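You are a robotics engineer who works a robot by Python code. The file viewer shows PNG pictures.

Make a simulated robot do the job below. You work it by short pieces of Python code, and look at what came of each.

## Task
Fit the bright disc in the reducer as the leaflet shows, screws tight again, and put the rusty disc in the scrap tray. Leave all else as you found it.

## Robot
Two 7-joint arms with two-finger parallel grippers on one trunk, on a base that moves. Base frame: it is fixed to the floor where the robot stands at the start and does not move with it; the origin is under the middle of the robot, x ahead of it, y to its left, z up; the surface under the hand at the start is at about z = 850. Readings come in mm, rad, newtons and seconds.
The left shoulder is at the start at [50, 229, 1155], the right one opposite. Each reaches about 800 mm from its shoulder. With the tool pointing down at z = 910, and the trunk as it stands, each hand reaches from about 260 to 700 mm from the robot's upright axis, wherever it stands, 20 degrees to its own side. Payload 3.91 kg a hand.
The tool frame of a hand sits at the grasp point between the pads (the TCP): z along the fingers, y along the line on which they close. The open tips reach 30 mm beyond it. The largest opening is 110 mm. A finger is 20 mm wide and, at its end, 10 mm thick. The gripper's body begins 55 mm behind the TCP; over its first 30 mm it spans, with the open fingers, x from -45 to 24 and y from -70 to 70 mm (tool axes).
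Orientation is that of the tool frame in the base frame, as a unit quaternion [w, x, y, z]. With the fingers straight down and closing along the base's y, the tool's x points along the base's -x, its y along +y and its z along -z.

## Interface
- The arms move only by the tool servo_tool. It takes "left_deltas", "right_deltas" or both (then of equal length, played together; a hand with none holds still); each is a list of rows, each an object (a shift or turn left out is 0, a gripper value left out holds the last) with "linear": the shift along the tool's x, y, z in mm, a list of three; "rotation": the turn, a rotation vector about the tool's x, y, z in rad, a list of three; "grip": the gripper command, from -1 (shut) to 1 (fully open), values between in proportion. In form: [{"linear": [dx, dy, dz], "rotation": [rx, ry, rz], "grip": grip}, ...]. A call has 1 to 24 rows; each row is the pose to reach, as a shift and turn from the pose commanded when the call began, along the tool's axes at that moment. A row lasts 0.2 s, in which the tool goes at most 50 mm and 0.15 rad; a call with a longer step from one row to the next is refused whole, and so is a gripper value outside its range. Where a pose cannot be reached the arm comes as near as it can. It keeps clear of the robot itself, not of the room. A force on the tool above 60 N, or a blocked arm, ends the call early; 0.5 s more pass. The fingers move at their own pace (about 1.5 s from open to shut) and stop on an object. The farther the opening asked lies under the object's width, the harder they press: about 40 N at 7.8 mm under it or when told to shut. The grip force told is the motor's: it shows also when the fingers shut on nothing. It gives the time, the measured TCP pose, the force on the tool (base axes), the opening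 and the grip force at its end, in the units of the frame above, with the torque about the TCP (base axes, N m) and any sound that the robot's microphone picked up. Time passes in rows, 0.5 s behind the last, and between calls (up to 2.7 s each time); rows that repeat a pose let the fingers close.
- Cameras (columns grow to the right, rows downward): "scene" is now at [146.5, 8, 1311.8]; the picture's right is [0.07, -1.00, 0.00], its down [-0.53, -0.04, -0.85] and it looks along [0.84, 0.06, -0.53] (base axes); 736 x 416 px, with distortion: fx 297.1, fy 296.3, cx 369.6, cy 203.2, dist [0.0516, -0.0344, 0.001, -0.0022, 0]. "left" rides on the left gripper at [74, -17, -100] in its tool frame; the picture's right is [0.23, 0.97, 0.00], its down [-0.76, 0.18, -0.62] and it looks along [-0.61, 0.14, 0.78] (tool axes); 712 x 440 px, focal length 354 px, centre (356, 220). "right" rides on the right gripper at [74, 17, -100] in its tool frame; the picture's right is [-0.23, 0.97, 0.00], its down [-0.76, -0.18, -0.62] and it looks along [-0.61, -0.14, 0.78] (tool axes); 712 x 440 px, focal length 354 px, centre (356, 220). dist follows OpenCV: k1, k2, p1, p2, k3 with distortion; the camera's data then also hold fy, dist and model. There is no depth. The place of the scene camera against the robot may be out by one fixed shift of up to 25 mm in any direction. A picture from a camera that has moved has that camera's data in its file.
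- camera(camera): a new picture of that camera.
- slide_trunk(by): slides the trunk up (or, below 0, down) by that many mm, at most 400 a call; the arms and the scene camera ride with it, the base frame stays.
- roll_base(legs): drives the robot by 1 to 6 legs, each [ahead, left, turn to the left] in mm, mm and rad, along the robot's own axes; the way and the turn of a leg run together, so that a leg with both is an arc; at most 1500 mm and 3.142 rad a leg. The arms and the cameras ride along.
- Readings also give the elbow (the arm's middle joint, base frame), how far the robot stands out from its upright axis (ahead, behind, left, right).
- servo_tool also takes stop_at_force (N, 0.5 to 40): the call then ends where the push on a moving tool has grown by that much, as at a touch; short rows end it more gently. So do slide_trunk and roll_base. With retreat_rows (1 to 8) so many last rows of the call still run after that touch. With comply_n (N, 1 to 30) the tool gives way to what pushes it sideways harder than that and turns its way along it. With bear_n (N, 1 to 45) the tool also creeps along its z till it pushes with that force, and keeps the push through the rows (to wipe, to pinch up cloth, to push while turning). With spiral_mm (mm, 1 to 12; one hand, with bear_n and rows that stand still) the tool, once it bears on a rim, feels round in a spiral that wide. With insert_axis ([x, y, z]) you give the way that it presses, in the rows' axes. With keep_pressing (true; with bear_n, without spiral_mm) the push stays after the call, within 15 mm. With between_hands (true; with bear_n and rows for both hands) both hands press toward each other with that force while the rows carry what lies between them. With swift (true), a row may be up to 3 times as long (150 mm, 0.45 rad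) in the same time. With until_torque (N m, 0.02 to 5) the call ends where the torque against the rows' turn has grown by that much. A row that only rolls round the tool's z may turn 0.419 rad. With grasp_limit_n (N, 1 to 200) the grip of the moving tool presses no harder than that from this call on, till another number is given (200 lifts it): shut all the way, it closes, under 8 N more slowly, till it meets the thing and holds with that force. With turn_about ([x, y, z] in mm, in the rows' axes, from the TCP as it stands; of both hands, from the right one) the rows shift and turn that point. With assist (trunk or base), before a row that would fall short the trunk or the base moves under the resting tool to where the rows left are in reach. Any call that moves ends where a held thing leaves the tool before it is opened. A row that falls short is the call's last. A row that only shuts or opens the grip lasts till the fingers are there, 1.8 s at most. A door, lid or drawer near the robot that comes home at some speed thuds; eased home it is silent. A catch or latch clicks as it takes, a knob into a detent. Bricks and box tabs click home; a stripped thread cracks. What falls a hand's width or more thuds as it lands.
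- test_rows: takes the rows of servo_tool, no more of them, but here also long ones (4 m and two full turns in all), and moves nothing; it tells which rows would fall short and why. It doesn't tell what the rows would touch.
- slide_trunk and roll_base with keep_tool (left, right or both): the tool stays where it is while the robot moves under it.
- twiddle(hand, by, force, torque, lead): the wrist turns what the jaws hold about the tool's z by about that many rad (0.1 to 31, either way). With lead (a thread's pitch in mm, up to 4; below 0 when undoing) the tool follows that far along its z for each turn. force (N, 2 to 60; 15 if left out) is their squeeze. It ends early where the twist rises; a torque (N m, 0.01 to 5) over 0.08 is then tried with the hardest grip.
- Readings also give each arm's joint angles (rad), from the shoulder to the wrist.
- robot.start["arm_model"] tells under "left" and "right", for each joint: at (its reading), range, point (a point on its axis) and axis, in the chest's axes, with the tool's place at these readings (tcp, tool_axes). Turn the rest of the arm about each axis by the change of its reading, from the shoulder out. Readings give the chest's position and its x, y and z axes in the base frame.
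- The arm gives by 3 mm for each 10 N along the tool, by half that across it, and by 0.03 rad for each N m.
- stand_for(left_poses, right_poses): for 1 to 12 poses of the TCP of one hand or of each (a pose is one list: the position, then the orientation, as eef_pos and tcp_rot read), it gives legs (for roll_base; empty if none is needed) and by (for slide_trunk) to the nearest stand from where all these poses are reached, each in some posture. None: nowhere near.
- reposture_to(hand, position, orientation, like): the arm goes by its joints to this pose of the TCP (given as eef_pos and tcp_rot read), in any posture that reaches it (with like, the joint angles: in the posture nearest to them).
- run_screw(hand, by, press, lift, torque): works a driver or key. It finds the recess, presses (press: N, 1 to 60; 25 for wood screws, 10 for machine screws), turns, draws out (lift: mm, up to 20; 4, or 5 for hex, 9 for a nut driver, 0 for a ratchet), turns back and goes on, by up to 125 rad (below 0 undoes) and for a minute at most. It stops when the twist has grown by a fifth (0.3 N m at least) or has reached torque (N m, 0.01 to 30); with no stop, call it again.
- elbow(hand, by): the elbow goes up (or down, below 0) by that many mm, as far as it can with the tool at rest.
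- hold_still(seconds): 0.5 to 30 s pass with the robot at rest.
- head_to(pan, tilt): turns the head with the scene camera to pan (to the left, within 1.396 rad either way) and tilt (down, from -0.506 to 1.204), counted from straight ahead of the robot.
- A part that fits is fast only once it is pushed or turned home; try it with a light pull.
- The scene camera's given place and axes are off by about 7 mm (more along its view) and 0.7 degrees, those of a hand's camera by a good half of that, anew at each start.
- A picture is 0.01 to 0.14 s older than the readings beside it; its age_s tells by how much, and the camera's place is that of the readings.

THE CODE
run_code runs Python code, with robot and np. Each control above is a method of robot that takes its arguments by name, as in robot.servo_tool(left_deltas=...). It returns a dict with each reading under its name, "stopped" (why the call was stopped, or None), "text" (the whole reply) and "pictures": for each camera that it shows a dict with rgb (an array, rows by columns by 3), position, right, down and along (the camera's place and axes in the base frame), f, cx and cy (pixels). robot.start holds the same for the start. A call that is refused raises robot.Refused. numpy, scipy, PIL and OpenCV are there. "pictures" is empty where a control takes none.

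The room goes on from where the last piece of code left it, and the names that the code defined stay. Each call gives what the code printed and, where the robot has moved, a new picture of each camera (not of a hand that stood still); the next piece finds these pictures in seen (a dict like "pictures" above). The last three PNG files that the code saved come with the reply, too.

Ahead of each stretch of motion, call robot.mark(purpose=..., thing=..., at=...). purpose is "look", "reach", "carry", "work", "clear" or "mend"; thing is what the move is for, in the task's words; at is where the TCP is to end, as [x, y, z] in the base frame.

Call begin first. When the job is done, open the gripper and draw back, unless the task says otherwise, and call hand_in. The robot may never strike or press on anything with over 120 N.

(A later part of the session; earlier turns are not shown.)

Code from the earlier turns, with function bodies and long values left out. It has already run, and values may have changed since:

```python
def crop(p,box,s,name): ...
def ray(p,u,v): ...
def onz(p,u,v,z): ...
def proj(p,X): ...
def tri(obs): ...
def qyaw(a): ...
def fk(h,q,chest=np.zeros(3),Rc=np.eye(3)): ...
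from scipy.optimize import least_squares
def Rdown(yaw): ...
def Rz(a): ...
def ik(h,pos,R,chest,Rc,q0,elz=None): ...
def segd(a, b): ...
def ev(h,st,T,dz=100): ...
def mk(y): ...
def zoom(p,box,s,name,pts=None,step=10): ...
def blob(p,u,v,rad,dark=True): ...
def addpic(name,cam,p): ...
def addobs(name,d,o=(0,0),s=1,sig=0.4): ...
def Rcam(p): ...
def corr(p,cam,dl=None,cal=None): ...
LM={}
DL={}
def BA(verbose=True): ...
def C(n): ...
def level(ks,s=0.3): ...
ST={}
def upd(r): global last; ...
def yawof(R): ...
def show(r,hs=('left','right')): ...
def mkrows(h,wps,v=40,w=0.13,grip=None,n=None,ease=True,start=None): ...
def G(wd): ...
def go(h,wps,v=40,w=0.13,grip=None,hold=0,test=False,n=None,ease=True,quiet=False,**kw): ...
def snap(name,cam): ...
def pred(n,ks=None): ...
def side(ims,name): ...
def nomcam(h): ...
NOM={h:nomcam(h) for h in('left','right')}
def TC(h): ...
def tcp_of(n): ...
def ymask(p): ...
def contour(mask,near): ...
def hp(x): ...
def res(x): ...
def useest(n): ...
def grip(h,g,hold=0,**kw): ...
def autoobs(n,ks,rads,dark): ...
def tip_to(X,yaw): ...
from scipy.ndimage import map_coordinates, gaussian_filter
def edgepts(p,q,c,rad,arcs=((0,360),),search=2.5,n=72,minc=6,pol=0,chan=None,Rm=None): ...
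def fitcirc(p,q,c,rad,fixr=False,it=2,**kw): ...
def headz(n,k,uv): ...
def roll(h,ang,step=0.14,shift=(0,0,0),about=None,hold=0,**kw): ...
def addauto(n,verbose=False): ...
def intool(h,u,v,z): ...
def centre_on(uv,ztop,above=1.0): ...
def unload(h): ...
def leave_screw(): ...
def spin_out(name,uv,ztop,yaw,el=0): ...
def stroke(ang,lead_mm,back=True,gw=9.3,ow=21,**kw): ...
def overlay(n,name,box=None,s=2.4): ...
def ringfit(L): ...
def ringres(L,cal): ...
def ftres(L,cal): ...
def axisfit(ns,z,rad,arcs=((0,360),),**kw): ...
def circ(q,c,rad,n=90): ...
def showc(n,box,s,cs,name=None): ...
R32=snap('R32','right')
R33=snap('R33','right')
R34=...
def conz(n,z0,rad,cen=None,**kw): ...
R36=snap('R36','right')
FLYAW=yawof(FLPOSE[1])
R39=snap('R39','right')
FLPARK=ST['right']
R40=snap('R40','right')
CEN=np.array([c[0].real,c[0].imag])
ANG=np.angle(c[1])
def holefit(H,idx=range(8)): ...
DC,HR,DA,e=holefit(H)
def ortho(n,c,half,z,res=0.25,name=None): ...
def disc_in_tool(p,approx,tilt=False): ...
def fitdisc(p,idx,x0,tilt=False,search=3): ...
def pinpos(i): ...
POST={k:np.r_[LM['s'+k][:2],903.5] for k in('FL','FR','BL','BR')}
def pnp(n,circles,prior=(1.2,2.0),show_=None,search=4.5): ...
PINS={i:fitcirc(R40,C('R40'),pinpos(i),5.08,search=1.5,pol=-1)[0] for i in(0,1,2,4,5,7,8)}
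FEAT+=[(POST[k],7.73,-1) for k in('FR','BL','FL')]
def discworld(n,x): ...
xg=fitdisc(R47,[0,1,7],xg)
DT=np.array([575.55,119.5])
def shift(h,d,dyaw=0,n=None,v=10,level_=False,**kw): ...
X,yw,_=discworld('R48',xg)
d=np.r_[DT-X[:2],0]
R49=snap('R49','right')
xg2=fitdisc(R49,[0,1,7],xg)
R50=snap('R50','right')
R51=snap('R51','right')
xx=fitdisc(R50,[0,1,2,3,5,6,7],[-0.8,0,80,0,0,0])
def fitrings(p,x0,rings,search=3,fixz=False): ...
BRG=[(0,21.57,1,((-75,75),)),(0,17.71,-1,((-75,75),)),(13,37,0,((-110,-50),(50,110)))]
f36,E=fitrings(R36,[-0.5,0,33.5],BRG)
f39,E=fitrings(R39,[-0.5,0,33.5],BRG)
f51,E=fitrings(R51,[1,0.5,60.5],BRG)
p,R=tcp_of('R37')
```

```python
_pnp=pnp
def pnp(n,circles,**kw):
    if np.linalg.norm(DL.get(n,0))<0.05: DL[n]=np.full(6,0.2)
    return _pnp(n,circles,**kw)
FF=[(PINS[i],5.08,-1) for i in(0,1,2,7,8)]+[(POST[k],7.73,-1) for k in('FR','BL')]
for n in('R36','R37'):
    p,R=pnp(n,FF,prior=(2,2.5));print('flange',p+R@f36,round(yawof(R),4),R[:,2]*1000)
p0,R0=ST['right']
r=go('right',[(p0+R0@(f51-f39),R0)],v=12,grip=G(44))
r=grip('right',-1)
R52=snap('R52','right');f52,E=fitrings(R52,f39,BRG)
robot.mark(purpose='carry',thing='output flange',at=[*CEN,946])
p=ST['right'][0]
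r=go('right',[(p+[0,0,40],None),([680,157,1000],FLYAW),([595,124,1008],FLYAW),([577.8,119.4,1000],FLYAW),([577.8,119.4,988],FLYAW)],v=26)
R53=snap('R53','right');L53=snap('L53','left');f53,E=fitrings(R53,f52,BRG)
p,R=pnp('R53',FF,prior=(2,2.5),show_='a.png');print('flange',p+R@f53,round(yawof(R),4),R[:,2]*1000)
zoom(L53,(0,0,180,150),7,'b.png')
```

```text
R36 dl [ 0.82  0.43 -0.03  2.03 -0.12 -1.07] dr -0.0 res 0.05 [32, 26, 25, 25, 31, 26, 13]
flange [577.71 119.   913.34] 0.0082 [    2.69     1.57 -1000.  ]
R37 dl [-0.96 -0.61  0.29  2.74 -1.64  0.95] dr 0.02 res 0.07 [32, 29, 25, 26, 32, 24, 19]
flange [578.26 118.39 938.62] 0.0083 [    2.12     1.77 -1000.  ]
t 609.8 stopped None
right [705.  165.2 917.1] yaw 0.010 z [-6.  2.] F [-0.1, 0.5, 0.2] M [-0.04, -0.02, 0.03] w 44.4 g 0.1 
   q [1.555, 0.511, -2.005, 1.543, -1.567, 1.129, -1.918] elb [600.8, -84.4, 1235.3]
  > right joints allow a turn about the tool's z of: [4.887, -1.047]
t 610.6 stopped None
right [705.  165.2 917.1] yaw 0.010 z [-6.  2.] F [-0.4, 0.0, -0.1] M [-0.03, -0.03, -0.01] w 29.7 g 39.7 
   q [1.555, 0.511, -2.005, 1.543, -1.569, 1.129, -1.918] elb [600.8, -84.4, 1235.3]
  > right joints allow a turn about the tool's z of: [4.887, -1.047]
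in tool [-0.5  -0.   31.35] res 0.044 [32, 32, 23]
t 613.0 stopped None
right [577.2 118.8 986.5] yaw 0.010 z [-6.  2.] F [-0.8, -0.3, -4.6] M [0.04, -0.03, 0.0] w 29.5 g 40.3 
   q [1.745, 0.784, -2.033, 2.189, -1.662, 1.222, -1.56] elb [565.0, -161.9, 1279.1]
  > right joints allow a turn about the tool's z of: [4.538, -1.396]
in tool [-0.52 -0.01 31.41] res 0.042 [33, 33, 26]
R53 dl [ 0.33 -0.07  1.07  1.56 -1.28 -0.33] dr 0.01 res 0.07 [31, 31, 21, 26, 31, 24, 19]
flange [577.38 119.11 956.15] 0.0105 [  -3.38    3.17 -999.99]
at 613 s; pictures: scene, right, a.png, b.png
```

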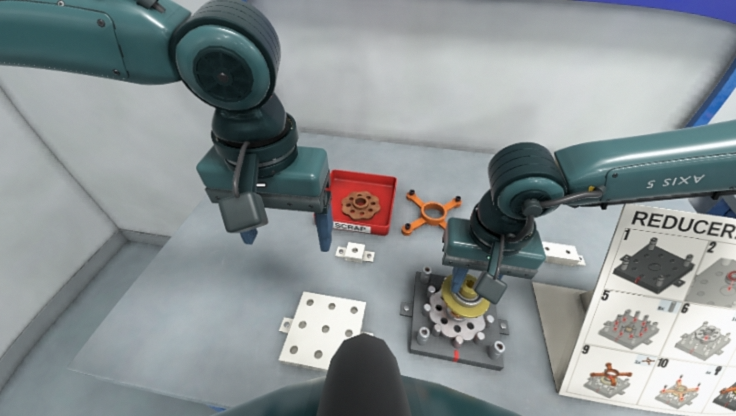

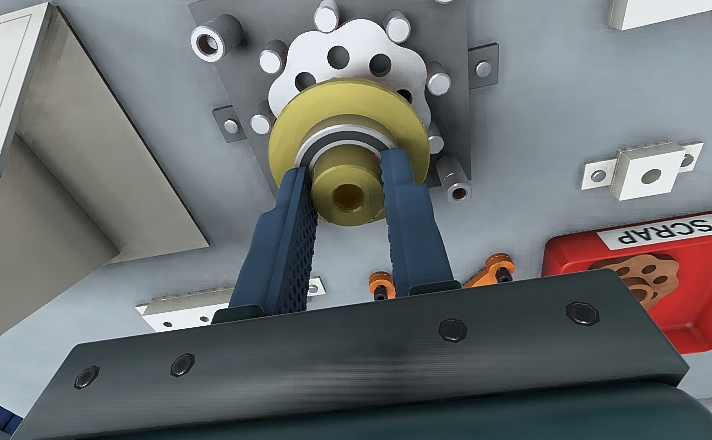

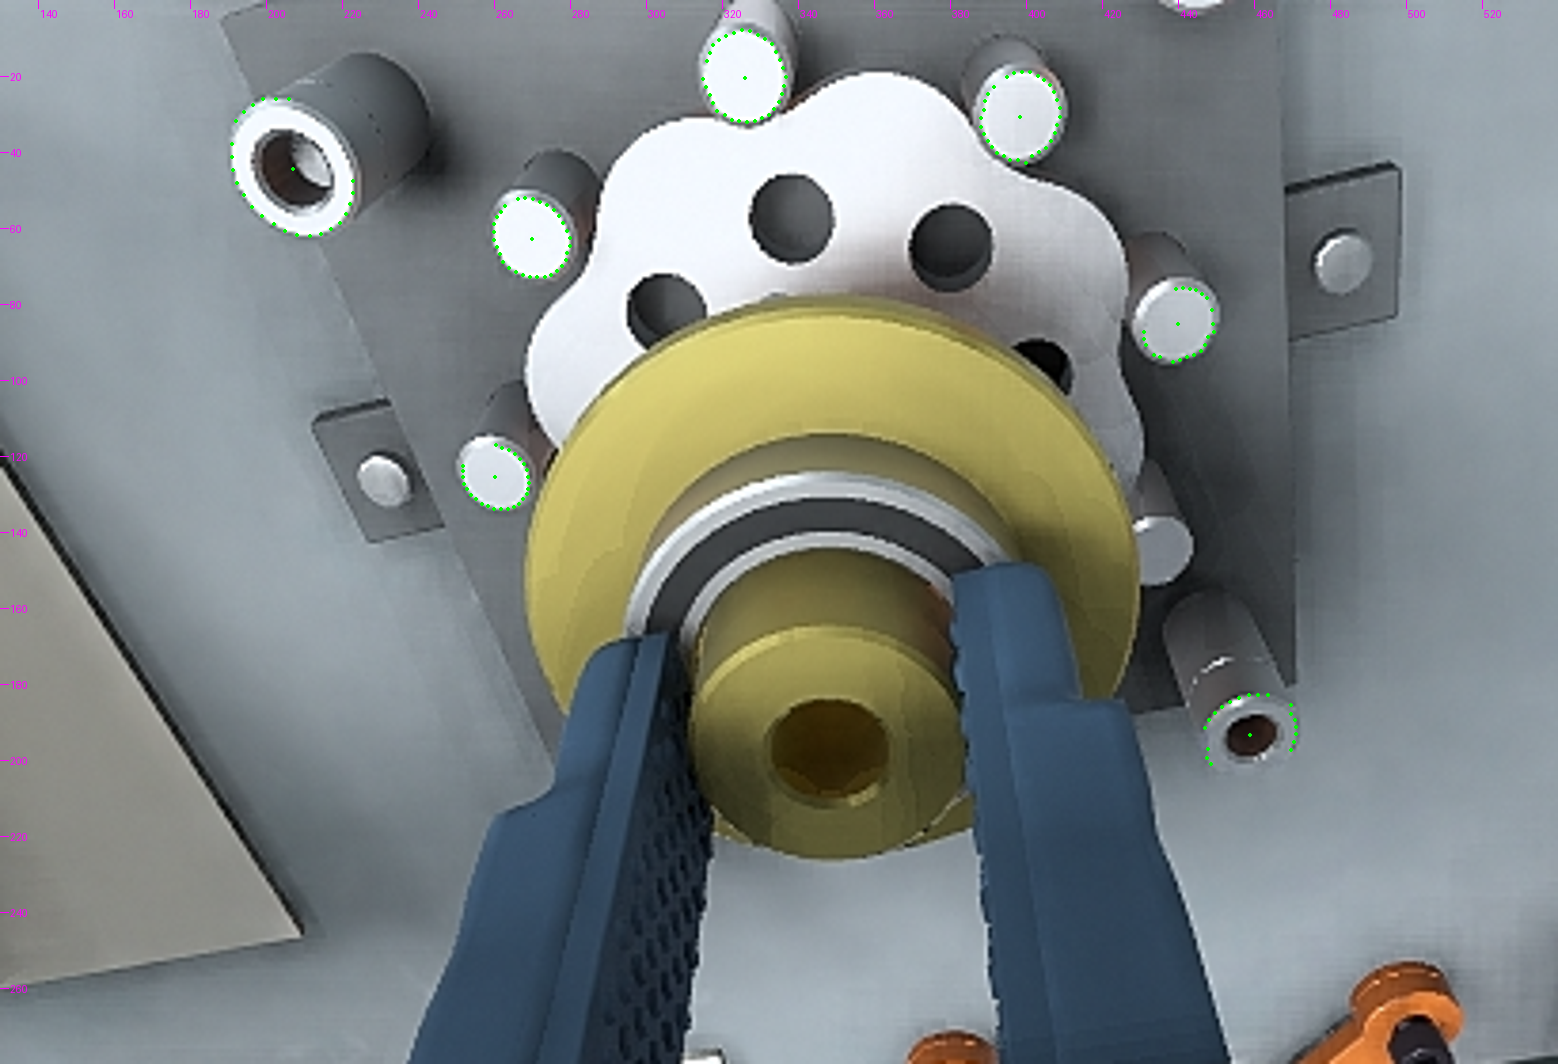

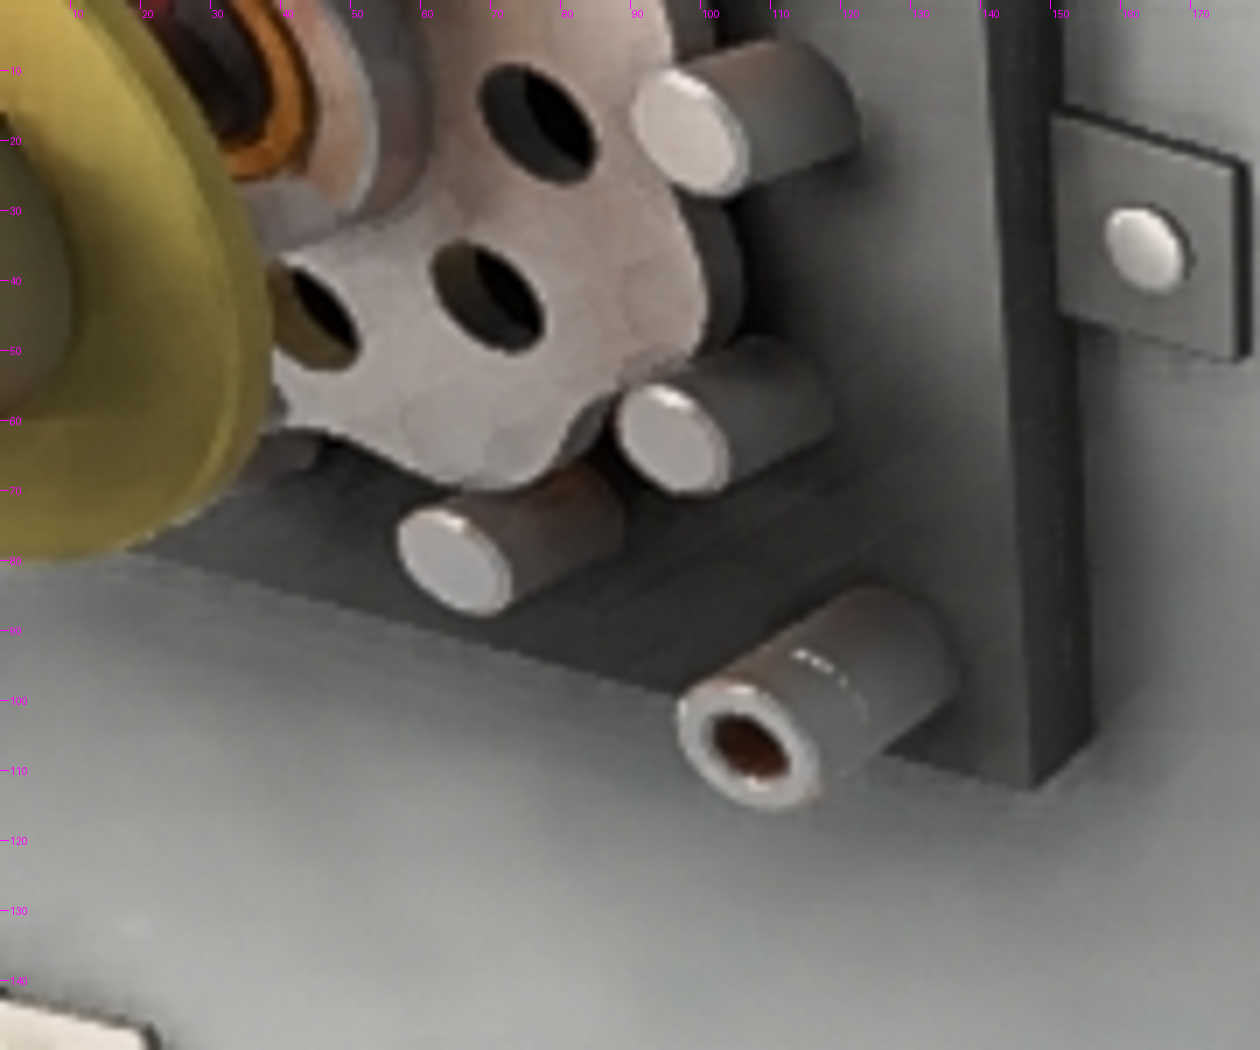

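```python
print('shaft now',fitcirc(R50,C('R50'),[577.9,119.5,913.42],5.9,search=2,arcs=((-110,110),))[:3],'before',fitcirc(R40,C('R40'),[577.9,119.5,913.42],5.9,search=2,arcs=((-110,110),))[:3])
FT_=np.array([577.85,119.45])
p,R=tcp_of('R53');X=p+R@f53
r=shift('right',[*(FT_-X[:2]),936-X[2]],v=8)
R54=snap('R54','right');p,R=pnp('R54',FF,prior=(2,2.5));X=p+R@f53;print('flange',X,round(yawof(R),4),R[:,2]*1000)
robot.mark(purpose='work',thing='output flange onto the shaft',at=[*CEN,945])
p,R=ST['right'];d=np.r_[FT_-X[:2],0];print(d)
r=go('right',[(p+d+[0,0,-2],None),(p+d+[0,0,-27],None)],v=2,ease=False,stop_at_force=8)
R55=snap('R55','right');f55,E=fitrings(R55,f53,BRG);p,R=pnp('R55',FF,prior=(2,2.5),show_='a.png');print('flange',p+R@f55,round(yawof(R),4),R[:,2]*1000)
```

```text
shaft now (array([577.91, 119.37, 913.42]), np.float64(6.02), np.float64(0.07)) before (array([577.45, 119.45, 913.42]), np.float64(6.0), np.float64(0.11))
t 614.3 stopped None
right [578.3 119.4 966.3] yaw 0.010 z [-6.  2.] F [0.3, 0.2, -5.1] M [0.0, 0.0, -0.03] w 29.5 g 40.5 
   q [1.7, 0.771, -2.054, 2.164, -1.714, 1.192, -1.553] elb [566.1, -160.3, 1269.2]
  > right joints allow a turn about the tool's z of: [4.538, -1.396]
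R54 dl [ 0.3  -0.6  -0.07  2.3  -2.2   0.22] dr 0.0 res 0.06 [31, 28, 26, 27, 32, 23, 20]
flange [578.31 119.25 935.9 ] 0.0107 [  -2.24    3.52 -999.99]
[-0.46  0.2   0.  ]
t 617.9 stopped stopped in row 14 (right hand): the force on the tool changed by as much as was asked; the commanded pose now lies on the row's line, as far along as the tool got
right [579.2 119.4 944.6] yaw 0.010 z [-6.  2.] F [0.2, -0.3, -3.2] M [-0.02, 0.0, 0.0] w 29.5 g 39.6 
   q [1.646, 0.756, -2.075, 2.136, -1.772, 1.161, -1.543] elb [572.7, -153.6, 1257.7]
  > right joints allow a turn about the tool's z of: [4.538, -1.396]
  > stopped in row 14 (right hand): the force on the tool changed by as much as was asked; the commanded pose now lies on the row's line, as far along as the tool got
in tool [-0.51 -0.02 31.38] res 0.04 [32, 32, 27]
R55 dl [-0.34  0.19  1.47  0.54  0.26 -0.35] dr -0.01 res 0.06 [32, 26, 26, 28, 31, 23, 11]
flange [578.42 119.44 912.95] 0.0094 [  -3.83    2.77 -999.99]
at 618 s; pictures: scene, right, a.png
```

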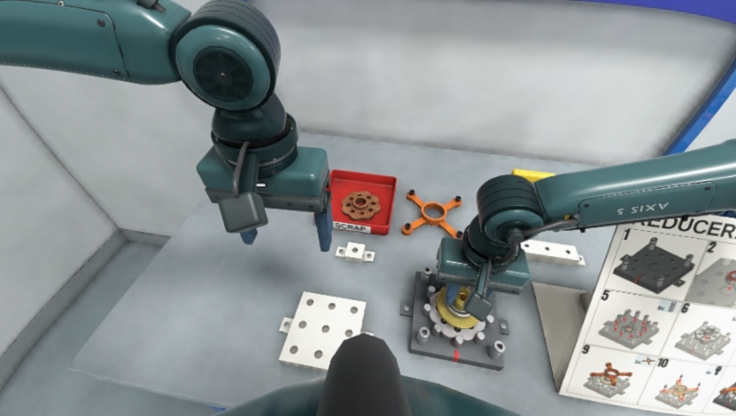

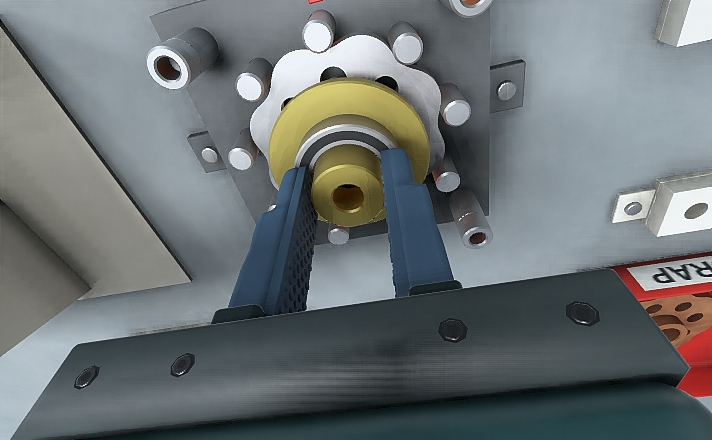

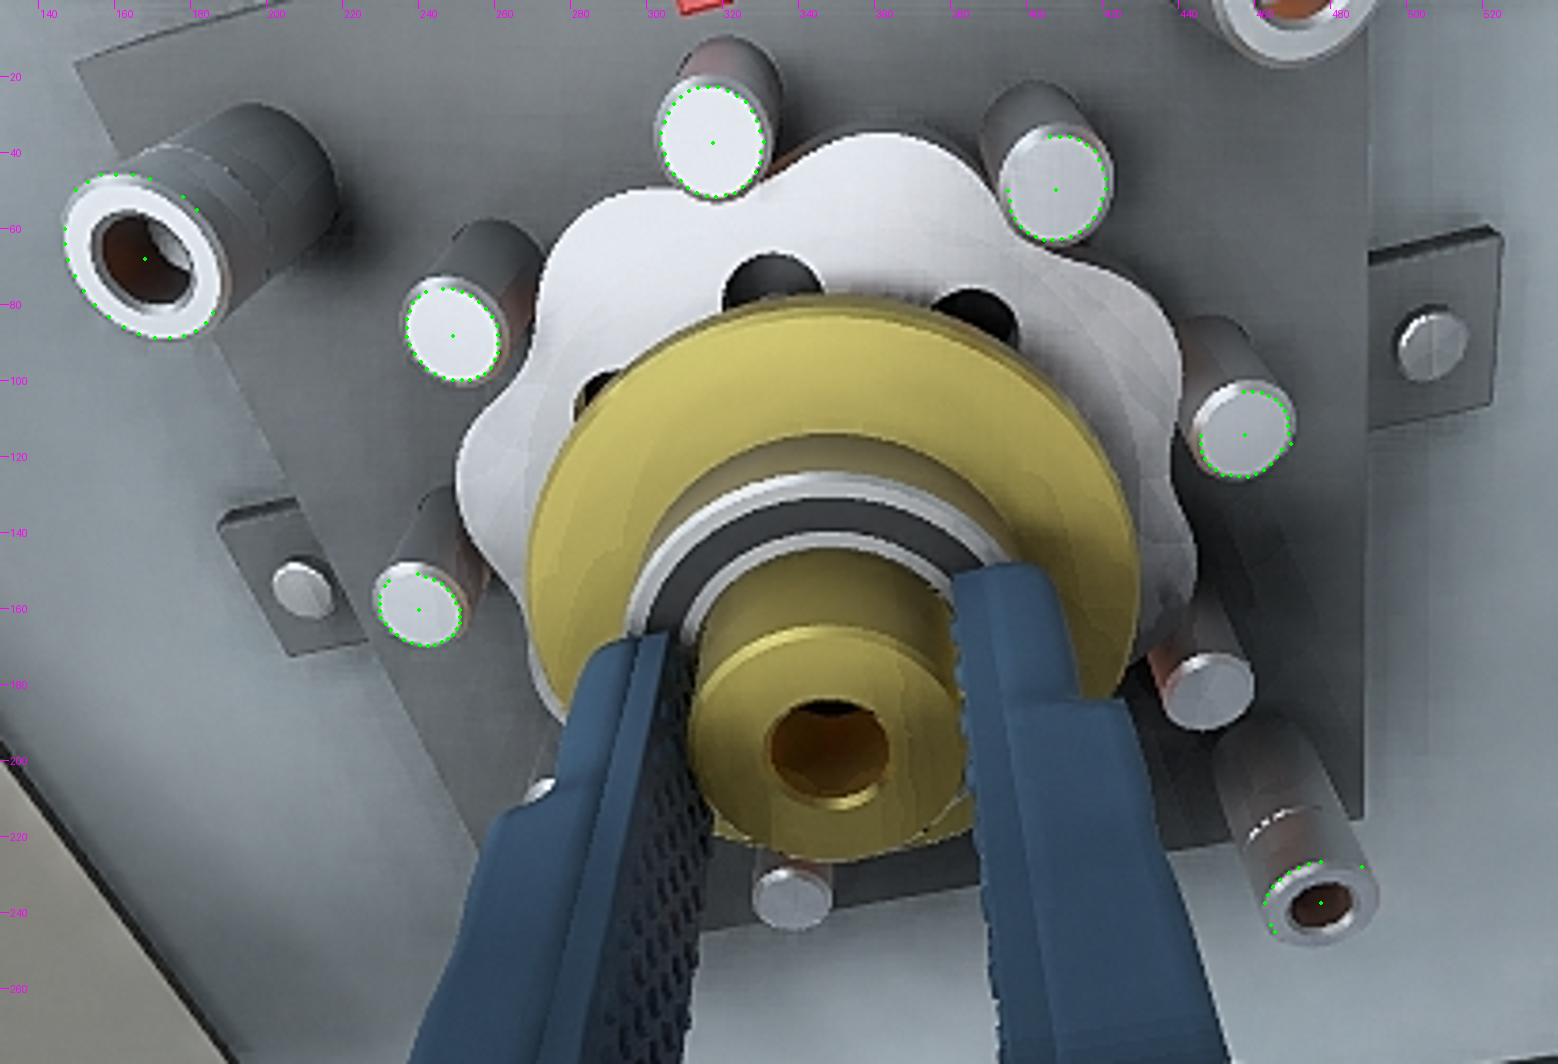

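```python
r=shift('right',[-0.5,0,0],n=1,ease=False,quiet=True)
robot.mark(purpose='clear',thing='output flange',at=[*CEN,985])
r=grip('right',G(50));p=ST['right'][0]
r=go('right',[(p+[0,0,38],None)],v=22,quiet=True,grip=G(60))
R56=snap('R56','right')
r=upd(robot.elbow(hand='right',by=50))
robot.mark(purpose='reach',thing='cover',at=[814.5,164.9,887])
r=go('right',[([620,127,990],ANG),([800,162,950],0.009),([814.5,164.9,918],0.009)],v=35,grip=G(76))
R57=snap('R57','right')
p,R=pnp('R56',[(PINS[i],5.08,-1) for i in PINS]+[(POST['FR'],7.73,-1)],prior=(2,2.5));f56,E=fitrings(R56,[0,0,70],BRG);print('flange',p+R@f56)
side([zoom(R34,(90,0,560,330),1.8,None,step=20),zoom(R57,(90,0,560,330),1.8,None,step=20)],'a.png')
zoom(R33,(250,100,450,280),7,'b.png')
```

```text
t 619.1 stopped None
right [577.7 119.1 945.2] yaw 0.010 z [-4. -0.] F [0.1, -0.5, -0.3] M [0.01, -0.01, -0.03] w 50.6 g 0.0 
   q [1.646, 0.752, -2.075, 2.138, -1.775, 1.162, -1.536] elb [572.7, -153.6, 1257.7]
  > right joints allow a turn about the tool's z of: [4.538, -1.396]
t 623.6 stopped None
right [814.1 166.9 918.1] yaw 0.010 z [4. 2.] F [-0.6, -0.4, 0.8] M [-0.02, -0.02, 0.03] w 75.5 g 0.0 
   q [1.51, 0.297, -2.025, 0.934, -1.326, 1.154, -2.351] elb [604.6, -18.5, 1223.5]
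  > right joints allow a turn about the tool's z of: [5.411, -0.524]
R56 dl [-0.18 -0.66  0.76 -0.19  1.26 -1.95] dr -0.0 res 0.08 [32, 29, 26, 8, 23, 28, 32, 22]
in tool [-1.83 -0.24 69.23] res 0.035 [37, 37, 23]
flange [578.02 119.68 913.02]
at 624 s; pictures: scene, right, a.png, b.png
```

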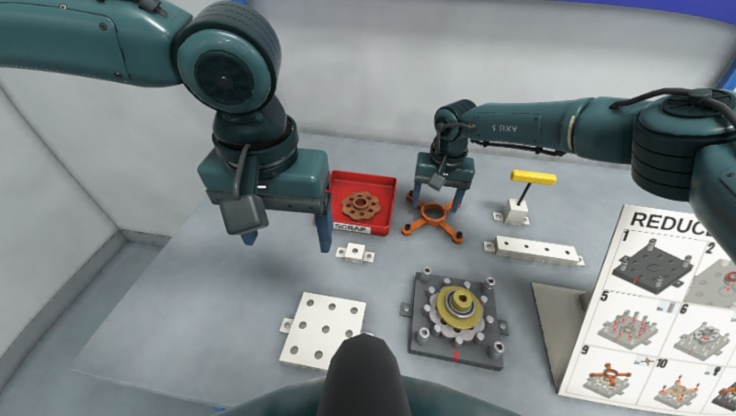

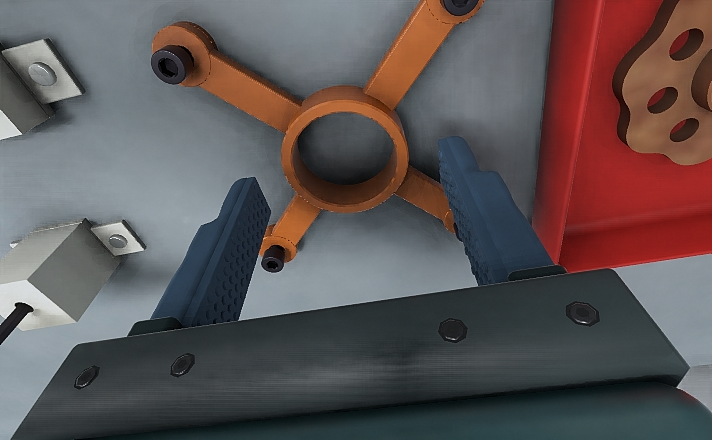

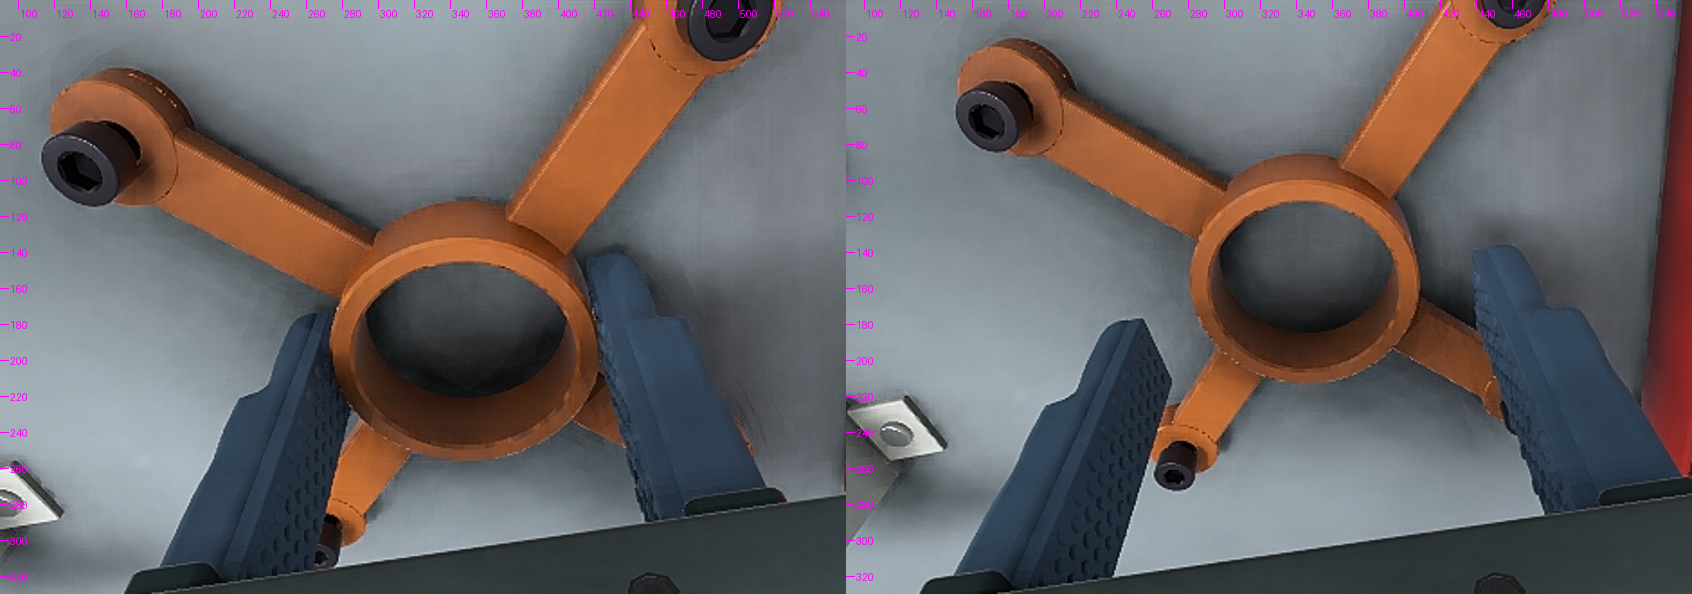

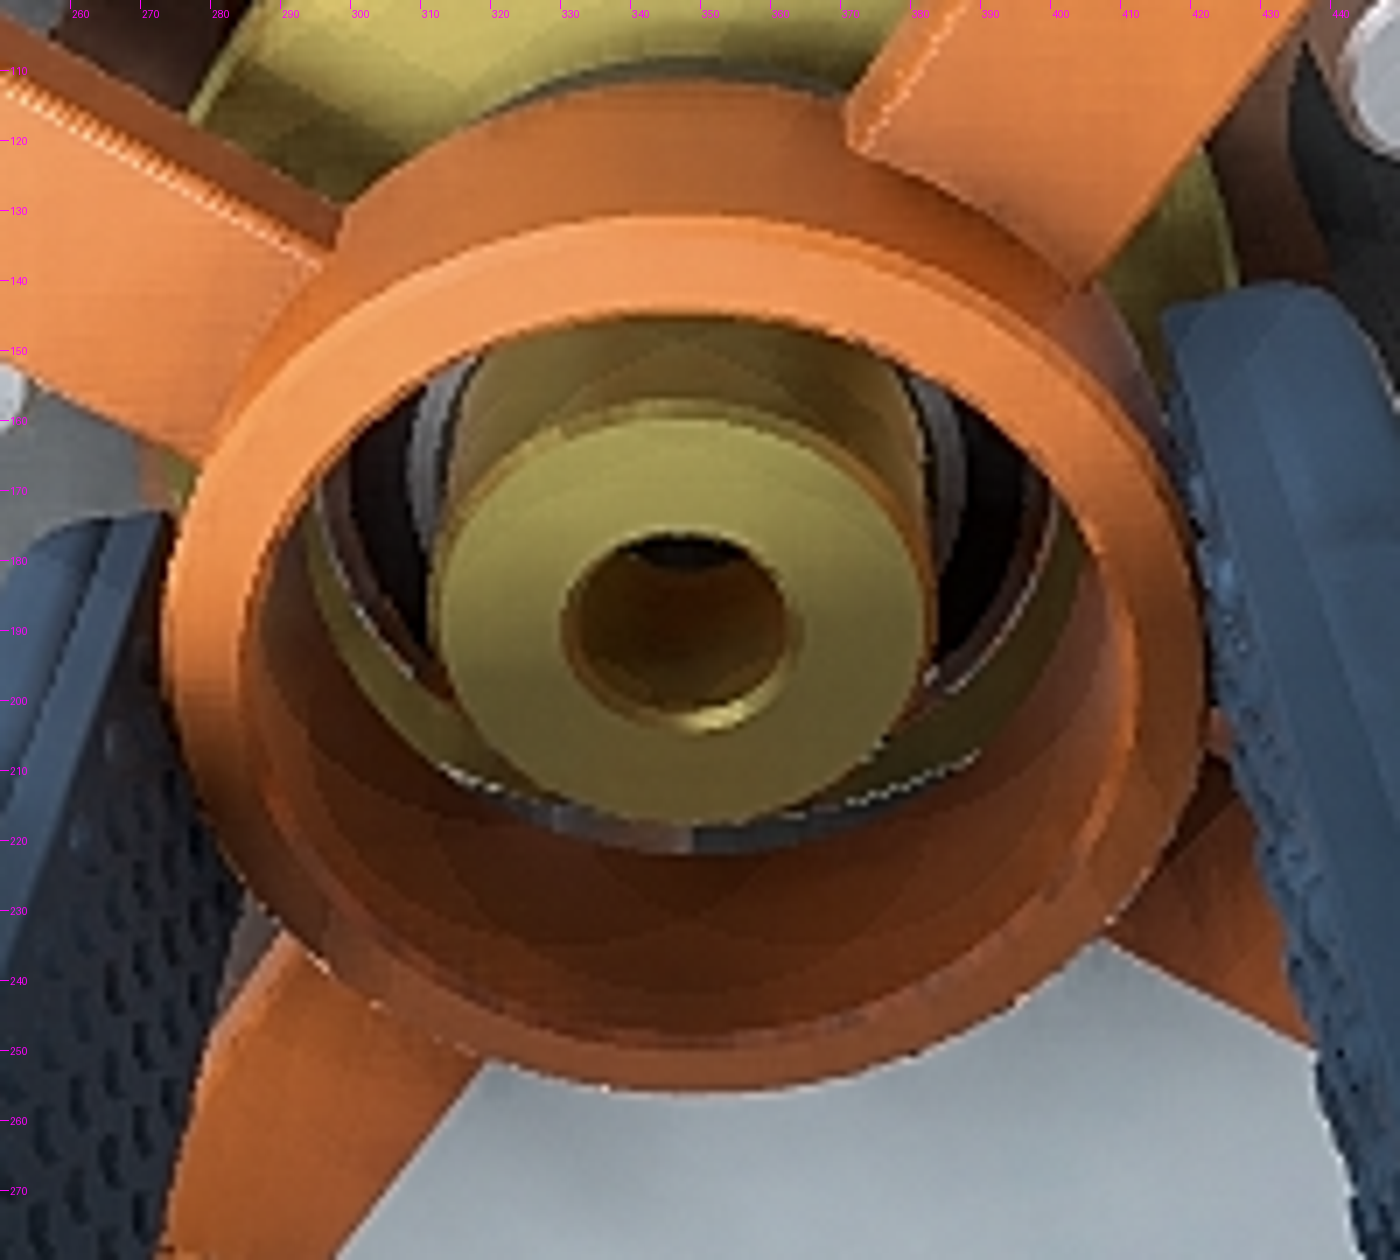

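```python
RING=[(0.3,29.3,0,((135,225),)),(0.3,24.2,0,((-55,55),)),(0.6,29.4,0,((-28,28),))]
def arm_angle(p,x,q=None):
    """turn of the cover, from the silhouette edges of its two near arms"""
    q=q or TC('right');img=p['rgb'].astype(float);ch=img[...,0]-img[...,2];out=[];E=[]
    for a0,sd in((-np.pi/4,-1),(np.pi/4,1)):
        e=np.array([np.cos(a0),np.sin(a0),0]);nrm=np.array([-np.sin(a0),np.cos(a0),0])*sd;offs=[]
        for rr in np.linspace(42,62,11):
            s=np.linspace(5,11,61);uv=proj(q,x+[0,0,13]+rr*e+s[:,None]*nrm)
            pr=gaussian_filter(map_coordinates(ch,[uv[:,1]-.5,uv[:,0]-.5],order=1),1.5);i=np.argmin(np.diff(pr));offs.append((s[i]+.05));E.append(uv[i])
        out.append(np.median(offs)*sd)
    return (out[0]+out[1])/2/52,(out[1]-out[0])/2,np.array(E)
def cover_in_tool(p,x0):
    x,E=fitrings(p,x0,RING,search=4);a,w,E2=arm_angle(p,x);print('  arm turn',round(a,4),'half width',round(w,2));return x,a,np.r_[E,E2]
c32,a32,E32=cover_in_tool(R32,[0,0,14]);c33,a33,E33=cover_in_tool(R33,[0,0,14]);c34,a34,E34=cover_in_tool(R34,[0,0,14])
c57,a57,E57=cover_in_tool(R57,[0,-1.5,45.5])
side([zoom(R33,(190,0,480,270),2.9,None,E33,step=20),zoom(R57,(190,0,480,270),2.9,None,E57,step=20)],'a.png')
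FC=[(PINS[i],5.08,-1) for i in(0,2,8,1,7)]
for n,c_,a_ in(('R32',c32,a32),('R33',c33,a33)):
    p,R=pnp(n,FC,prior=(1.0,1.5));print('cover',p+R@c_,round(yawof(R)-a_,4),R[:,2]*1000)
```

```text
in tool [-0.93 -0.06 13.46] res 0.041 [22, 16, 15]
  arm turn 0.0038 half width 8.15
in tool [ 0.34  0.32 11.76] res 0.084 [22, 19, 15]
  arm turn 0.0029 half width 7.8
in tool [-0.57  0.11 12.82] res 0.056 [22, 15, 15]
  arm turn 0.0029 half width 8.0
in tool [-0.37 -1.91 44.51] res 0.066 [23, 20, 15]
  arm turn 0.0 half width 8.05
R32 dl [-0.42  0.75  0.81 -0.54 -0.19 -0.41] dr 0.06 res 0.09 [14, 24, 14, 8, 27]
cover [577.98 119.85 925.11] 0.0155 [   3.96   -3.5  -999.99]
R33 dl [ 0.28  0.47  0.38  0.    0.02 -9.38] dr 0.13 res 0.15 [18, 9, 23, 19, 20]
cover [577.68 120.26 938.62] 0.0065 [   2.88   -5.14 -999.98]
at 624 s; pictures: a.png
```

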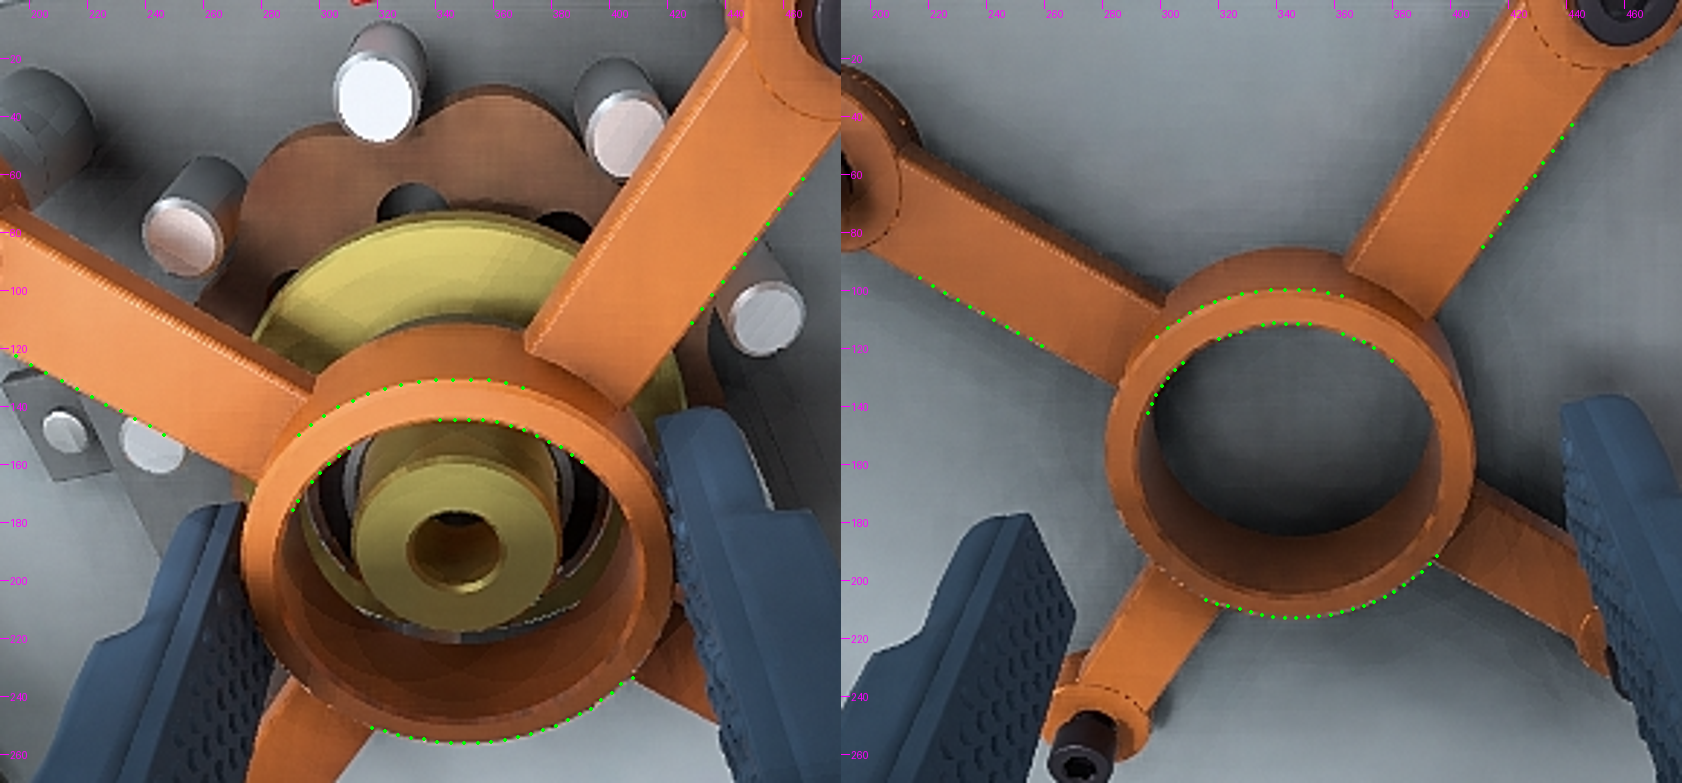

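```python
p0,R0=ST['right']
r=go('right',[(p0+R0@[0.2,-2.0,20],R0),(p0+R0@[0.2,-2.0,31.5],R0)],v=12,grip=G(74))
r=grip('right',-1)
R58=snap('R58','right');c58,a58,E=cover_in_tool(R58,c34)
robot.mark(purpose='carry',thing='cover',at=[*CEN,939])
p=ST['right'][0]
r=go('right',[(p+[0,0,45],None),([790,160,985],0.011),([610,126,992],0.011),([577.6,119.5,985],0.012),([577.6,119.5,972],0.012)],v=26)
R59=snap('R59','right');L59=snap('L59','left');c59,a59,E=cover_in_tool(R59,c58)
overlay('R59','a.png',(90,0,560,330),3.4);zoom(L59,(0,0,180,150),7,'b.png')
```

```text
t 625.0 stopped None
right [814.2 162.6 887.6] yaw 0.010 z [4. 2.] F [-0.4, 0.0, -0.3] M [0.0, 0.01, 0.0] w 73.4 g 0.0 
   q [1.443, 0.274, -2.028, 0.869, -1.339, 1.114, -2.381] elb [603.9, -12.4, 1202.0]
  > right joints allow a turn about the tool's z of: [5.411, -0.524]
t 626.0 stopped None
right [814.1 162.8 887.6] yaw 0.010 z [4. 2.] F [0.1, -1.3, 0.3] M [-0.07, -0.11, -0.02] w 58.3 g 40.0 
   q [1.443, 0.274, -2.028, 0.869, -1.339, 1.114, -2.379] elb [603.9, -12.4, 1202.0]
  > right joints allow a turn about the tool's z of: [5.411, -0.524]
in tool [-1.01  0.05 13.63] res 0.077 [23, 18, 15]
  arm turn 0.001 half width 8.2
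t 629.4 stopped None
right [578.9 119.6 971.8] yaw 0.012 z [0. 0.] F [0.8, -0.4, -1.3] M [0.02, 0.03, 0.03] w 58.3 g 39.2 
   q [1.833, 0.714, -2.197, 2.169, -1.662, 1.087, -1.534] elb [570.4, -146.0, 1305.4]
  > right joints allow a turn about the tool's z of: [4.538, -1.396]
in tool [-1.17 -0.05 13.96] res 0.059 [23, 13, 15]
  arm turn 0.0019 half width 8.25
at 629 s; pictures: scene, right, a.png, b.png
```

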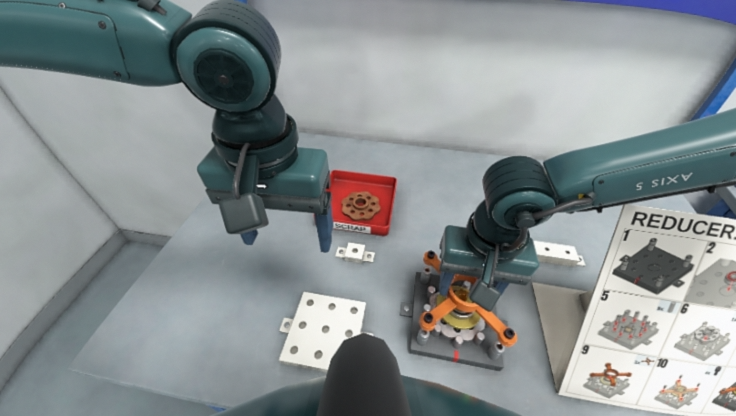

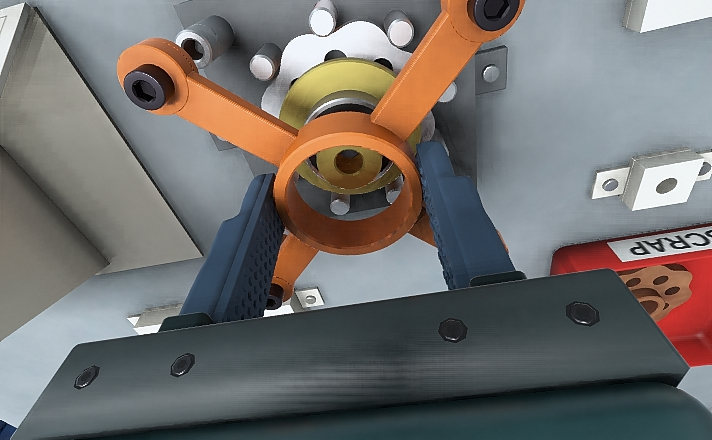

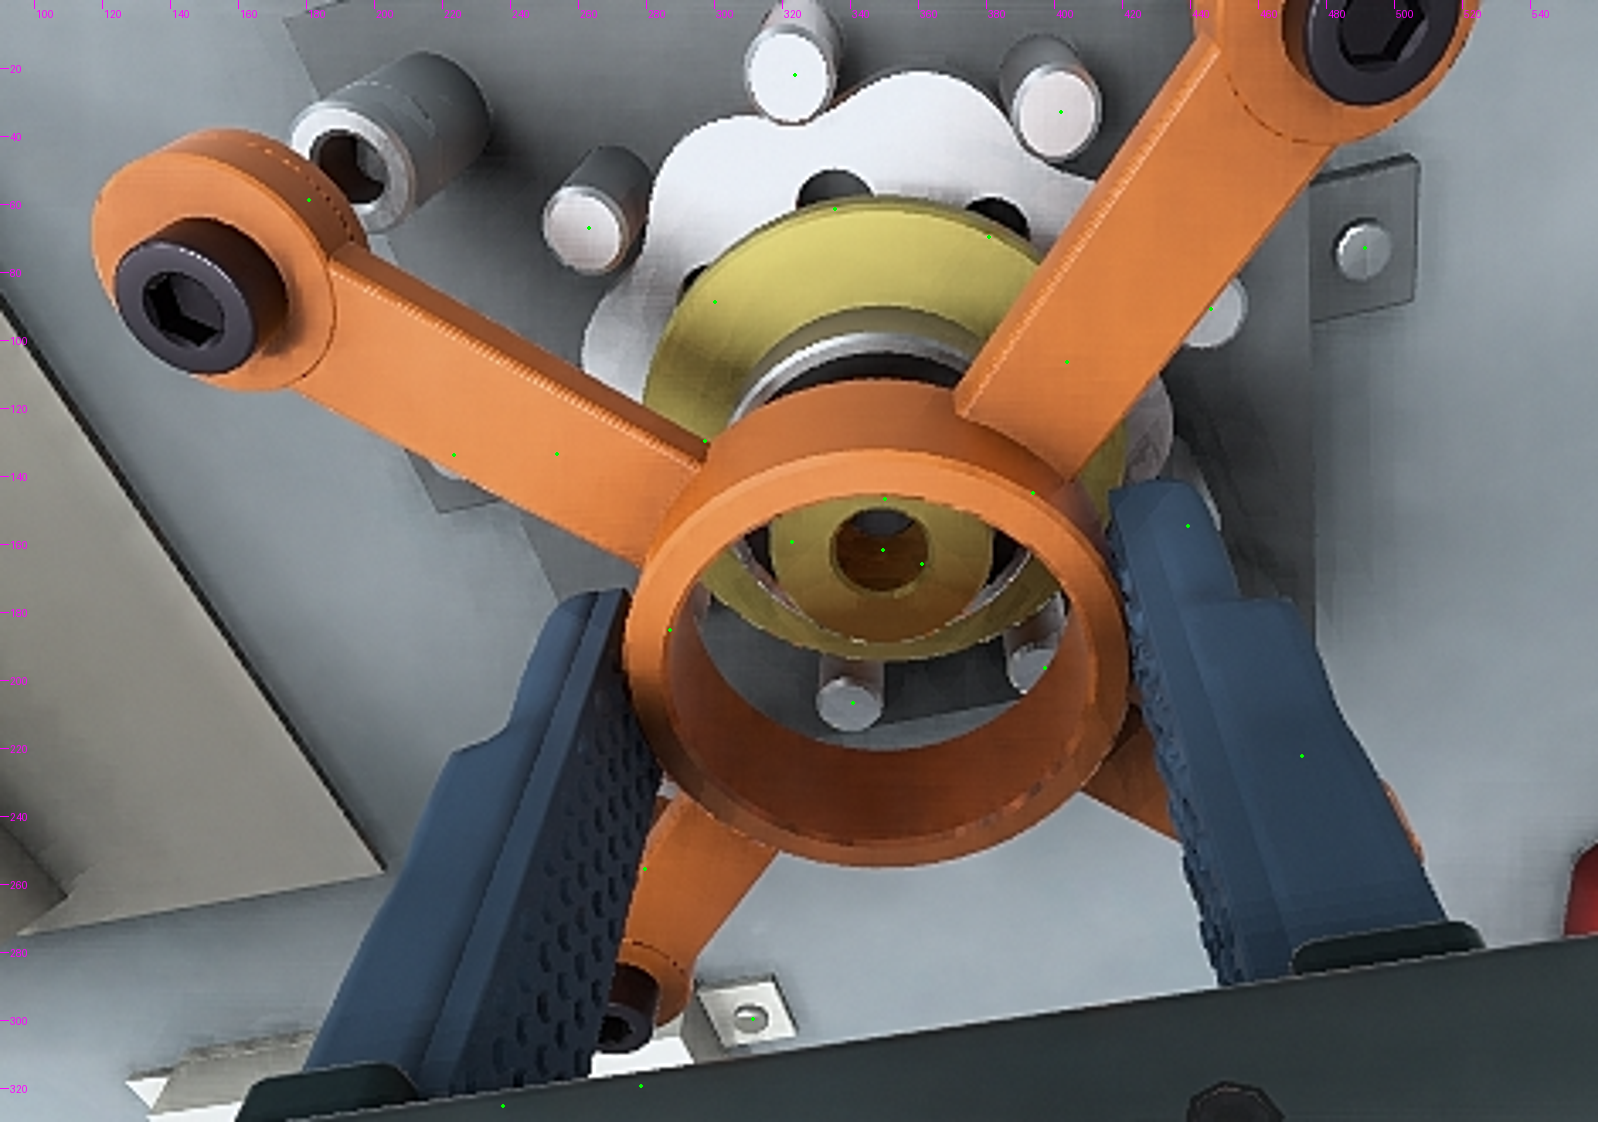

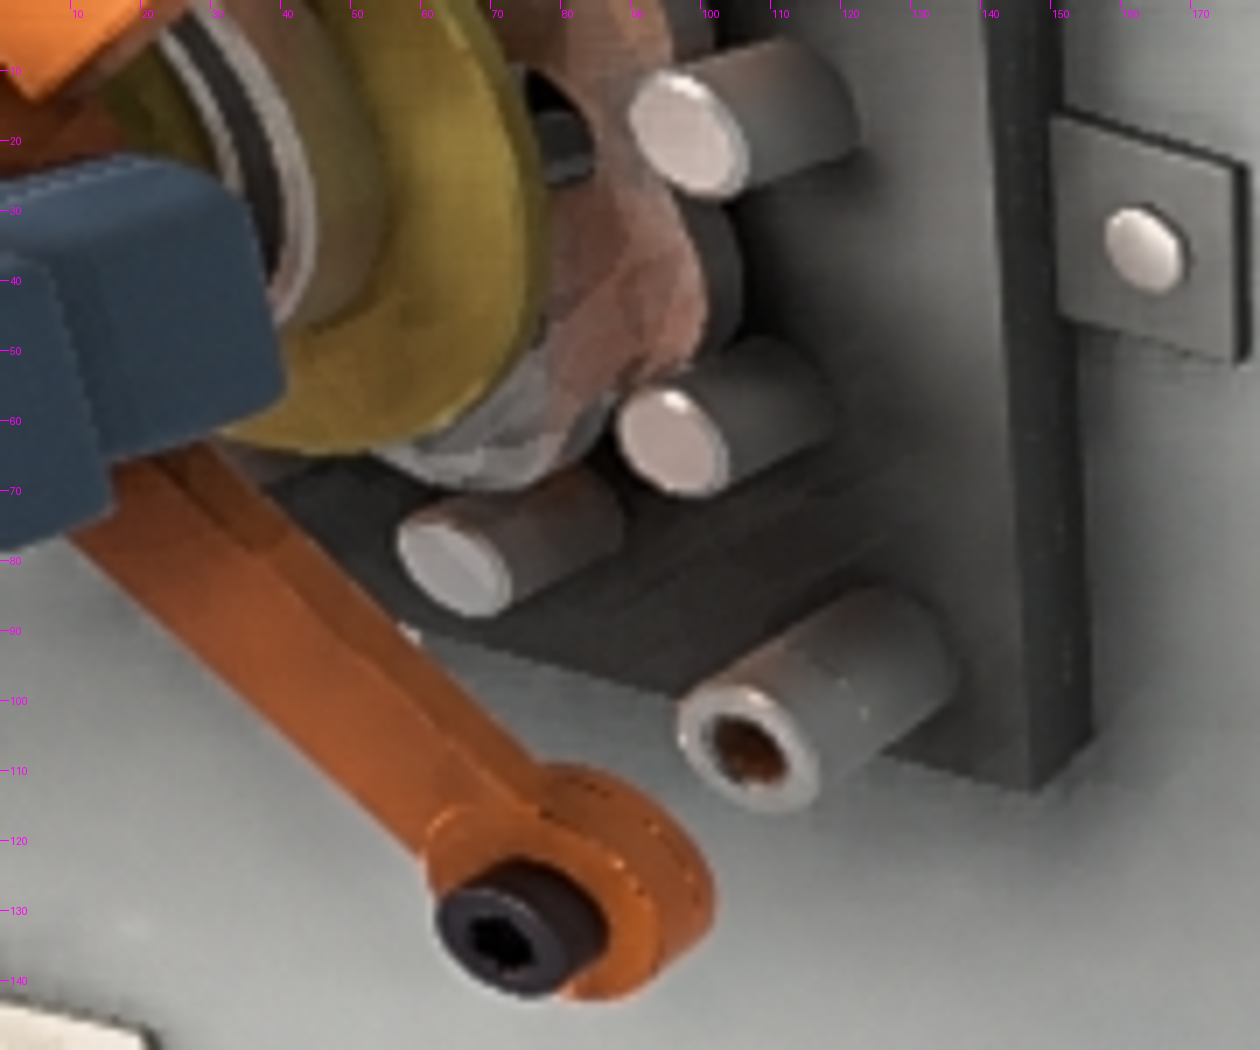

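```python
c32f,_=fitrings(R32,[-.9,0,13.46],RING,fixz=True);c59f,_=fitrings(R59,[-.9,0,13.46],RING,fixz=True)
tLc=fitcirc(R56,C('R56'),LM['tL'],4.2,search=2.5,pol=-1);print(tLc[:3])
FC2=[(PINS[i],5.08,-1) for i in(0,1,8,5,2)]+[(tLc[0],tLc[1],-1)]
def covpose(n,fe,**kw):
    p,R=pnp(n,fe,prior=(1.2,1.5),**kw);X=p+R@c59f;y=yawof(R)-a59;print('cover',X,round(y,4),R[:,2]*1000);return X,y
X,y=covpose('R59',FC2)
CT=np.array([578.0,119.65]);CY=0.0115
r=shift('right',[*(CT-X[:2]),938.5-X[2]],dyaw=CY-y,v=8)
R60=snap('R60','right');X,y=covpose('R60',[(PINS[i],5.08,-1) for i in(0,1,8,2,7)]+[(tLc[0],tLc[1],-1)],show_='a.png')
```

```text
in tool [-0.94 -0.06 13.46] res 0.038 [22, 16, 15]
in tool [-0.75 -0.08 13.46] res 0.188 [22, 19, 15]
(array([577.52, 203.94, 857.15]), np.float64(4.54), np.float64(0.12))
R59 dl [-0.03  0.5  -0.11  1.49  0.61 -0.16] dr 0.01 res 0.09 [31, 30, 29, 23, 17, 32]
cover [579.17 119.31 957.87] 0.0076 [   -0.11     2.47 -1000.  ]
t 630.7 stopped None
right [577.8 119.  950.5] yaw 0.020 z [0. 0.] F [-0.5, 0.5, -2.3] M [0.01, 0.04, 0.01] w 58.3 g 39.4 
   q [1.782, 0.703, -2.201, 2.152, -1.71, 1.073, -1.525] elb [575.4, -142.4, 1288.3]
  > right joints allow a turn about the tool's z of: [4.538, -1.396]
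R60 dl [-0.85  0.13  0.09  0.1   0.36 -0.56] dr 0.02 res 0.08 [32, 21, 25, 25, 20, 32]
cover [577.46 120.09 937.96] 0.017 [   -2.26    -0.62 -1000.  ]
at 631 s; pictures: scene, right, a.png
```

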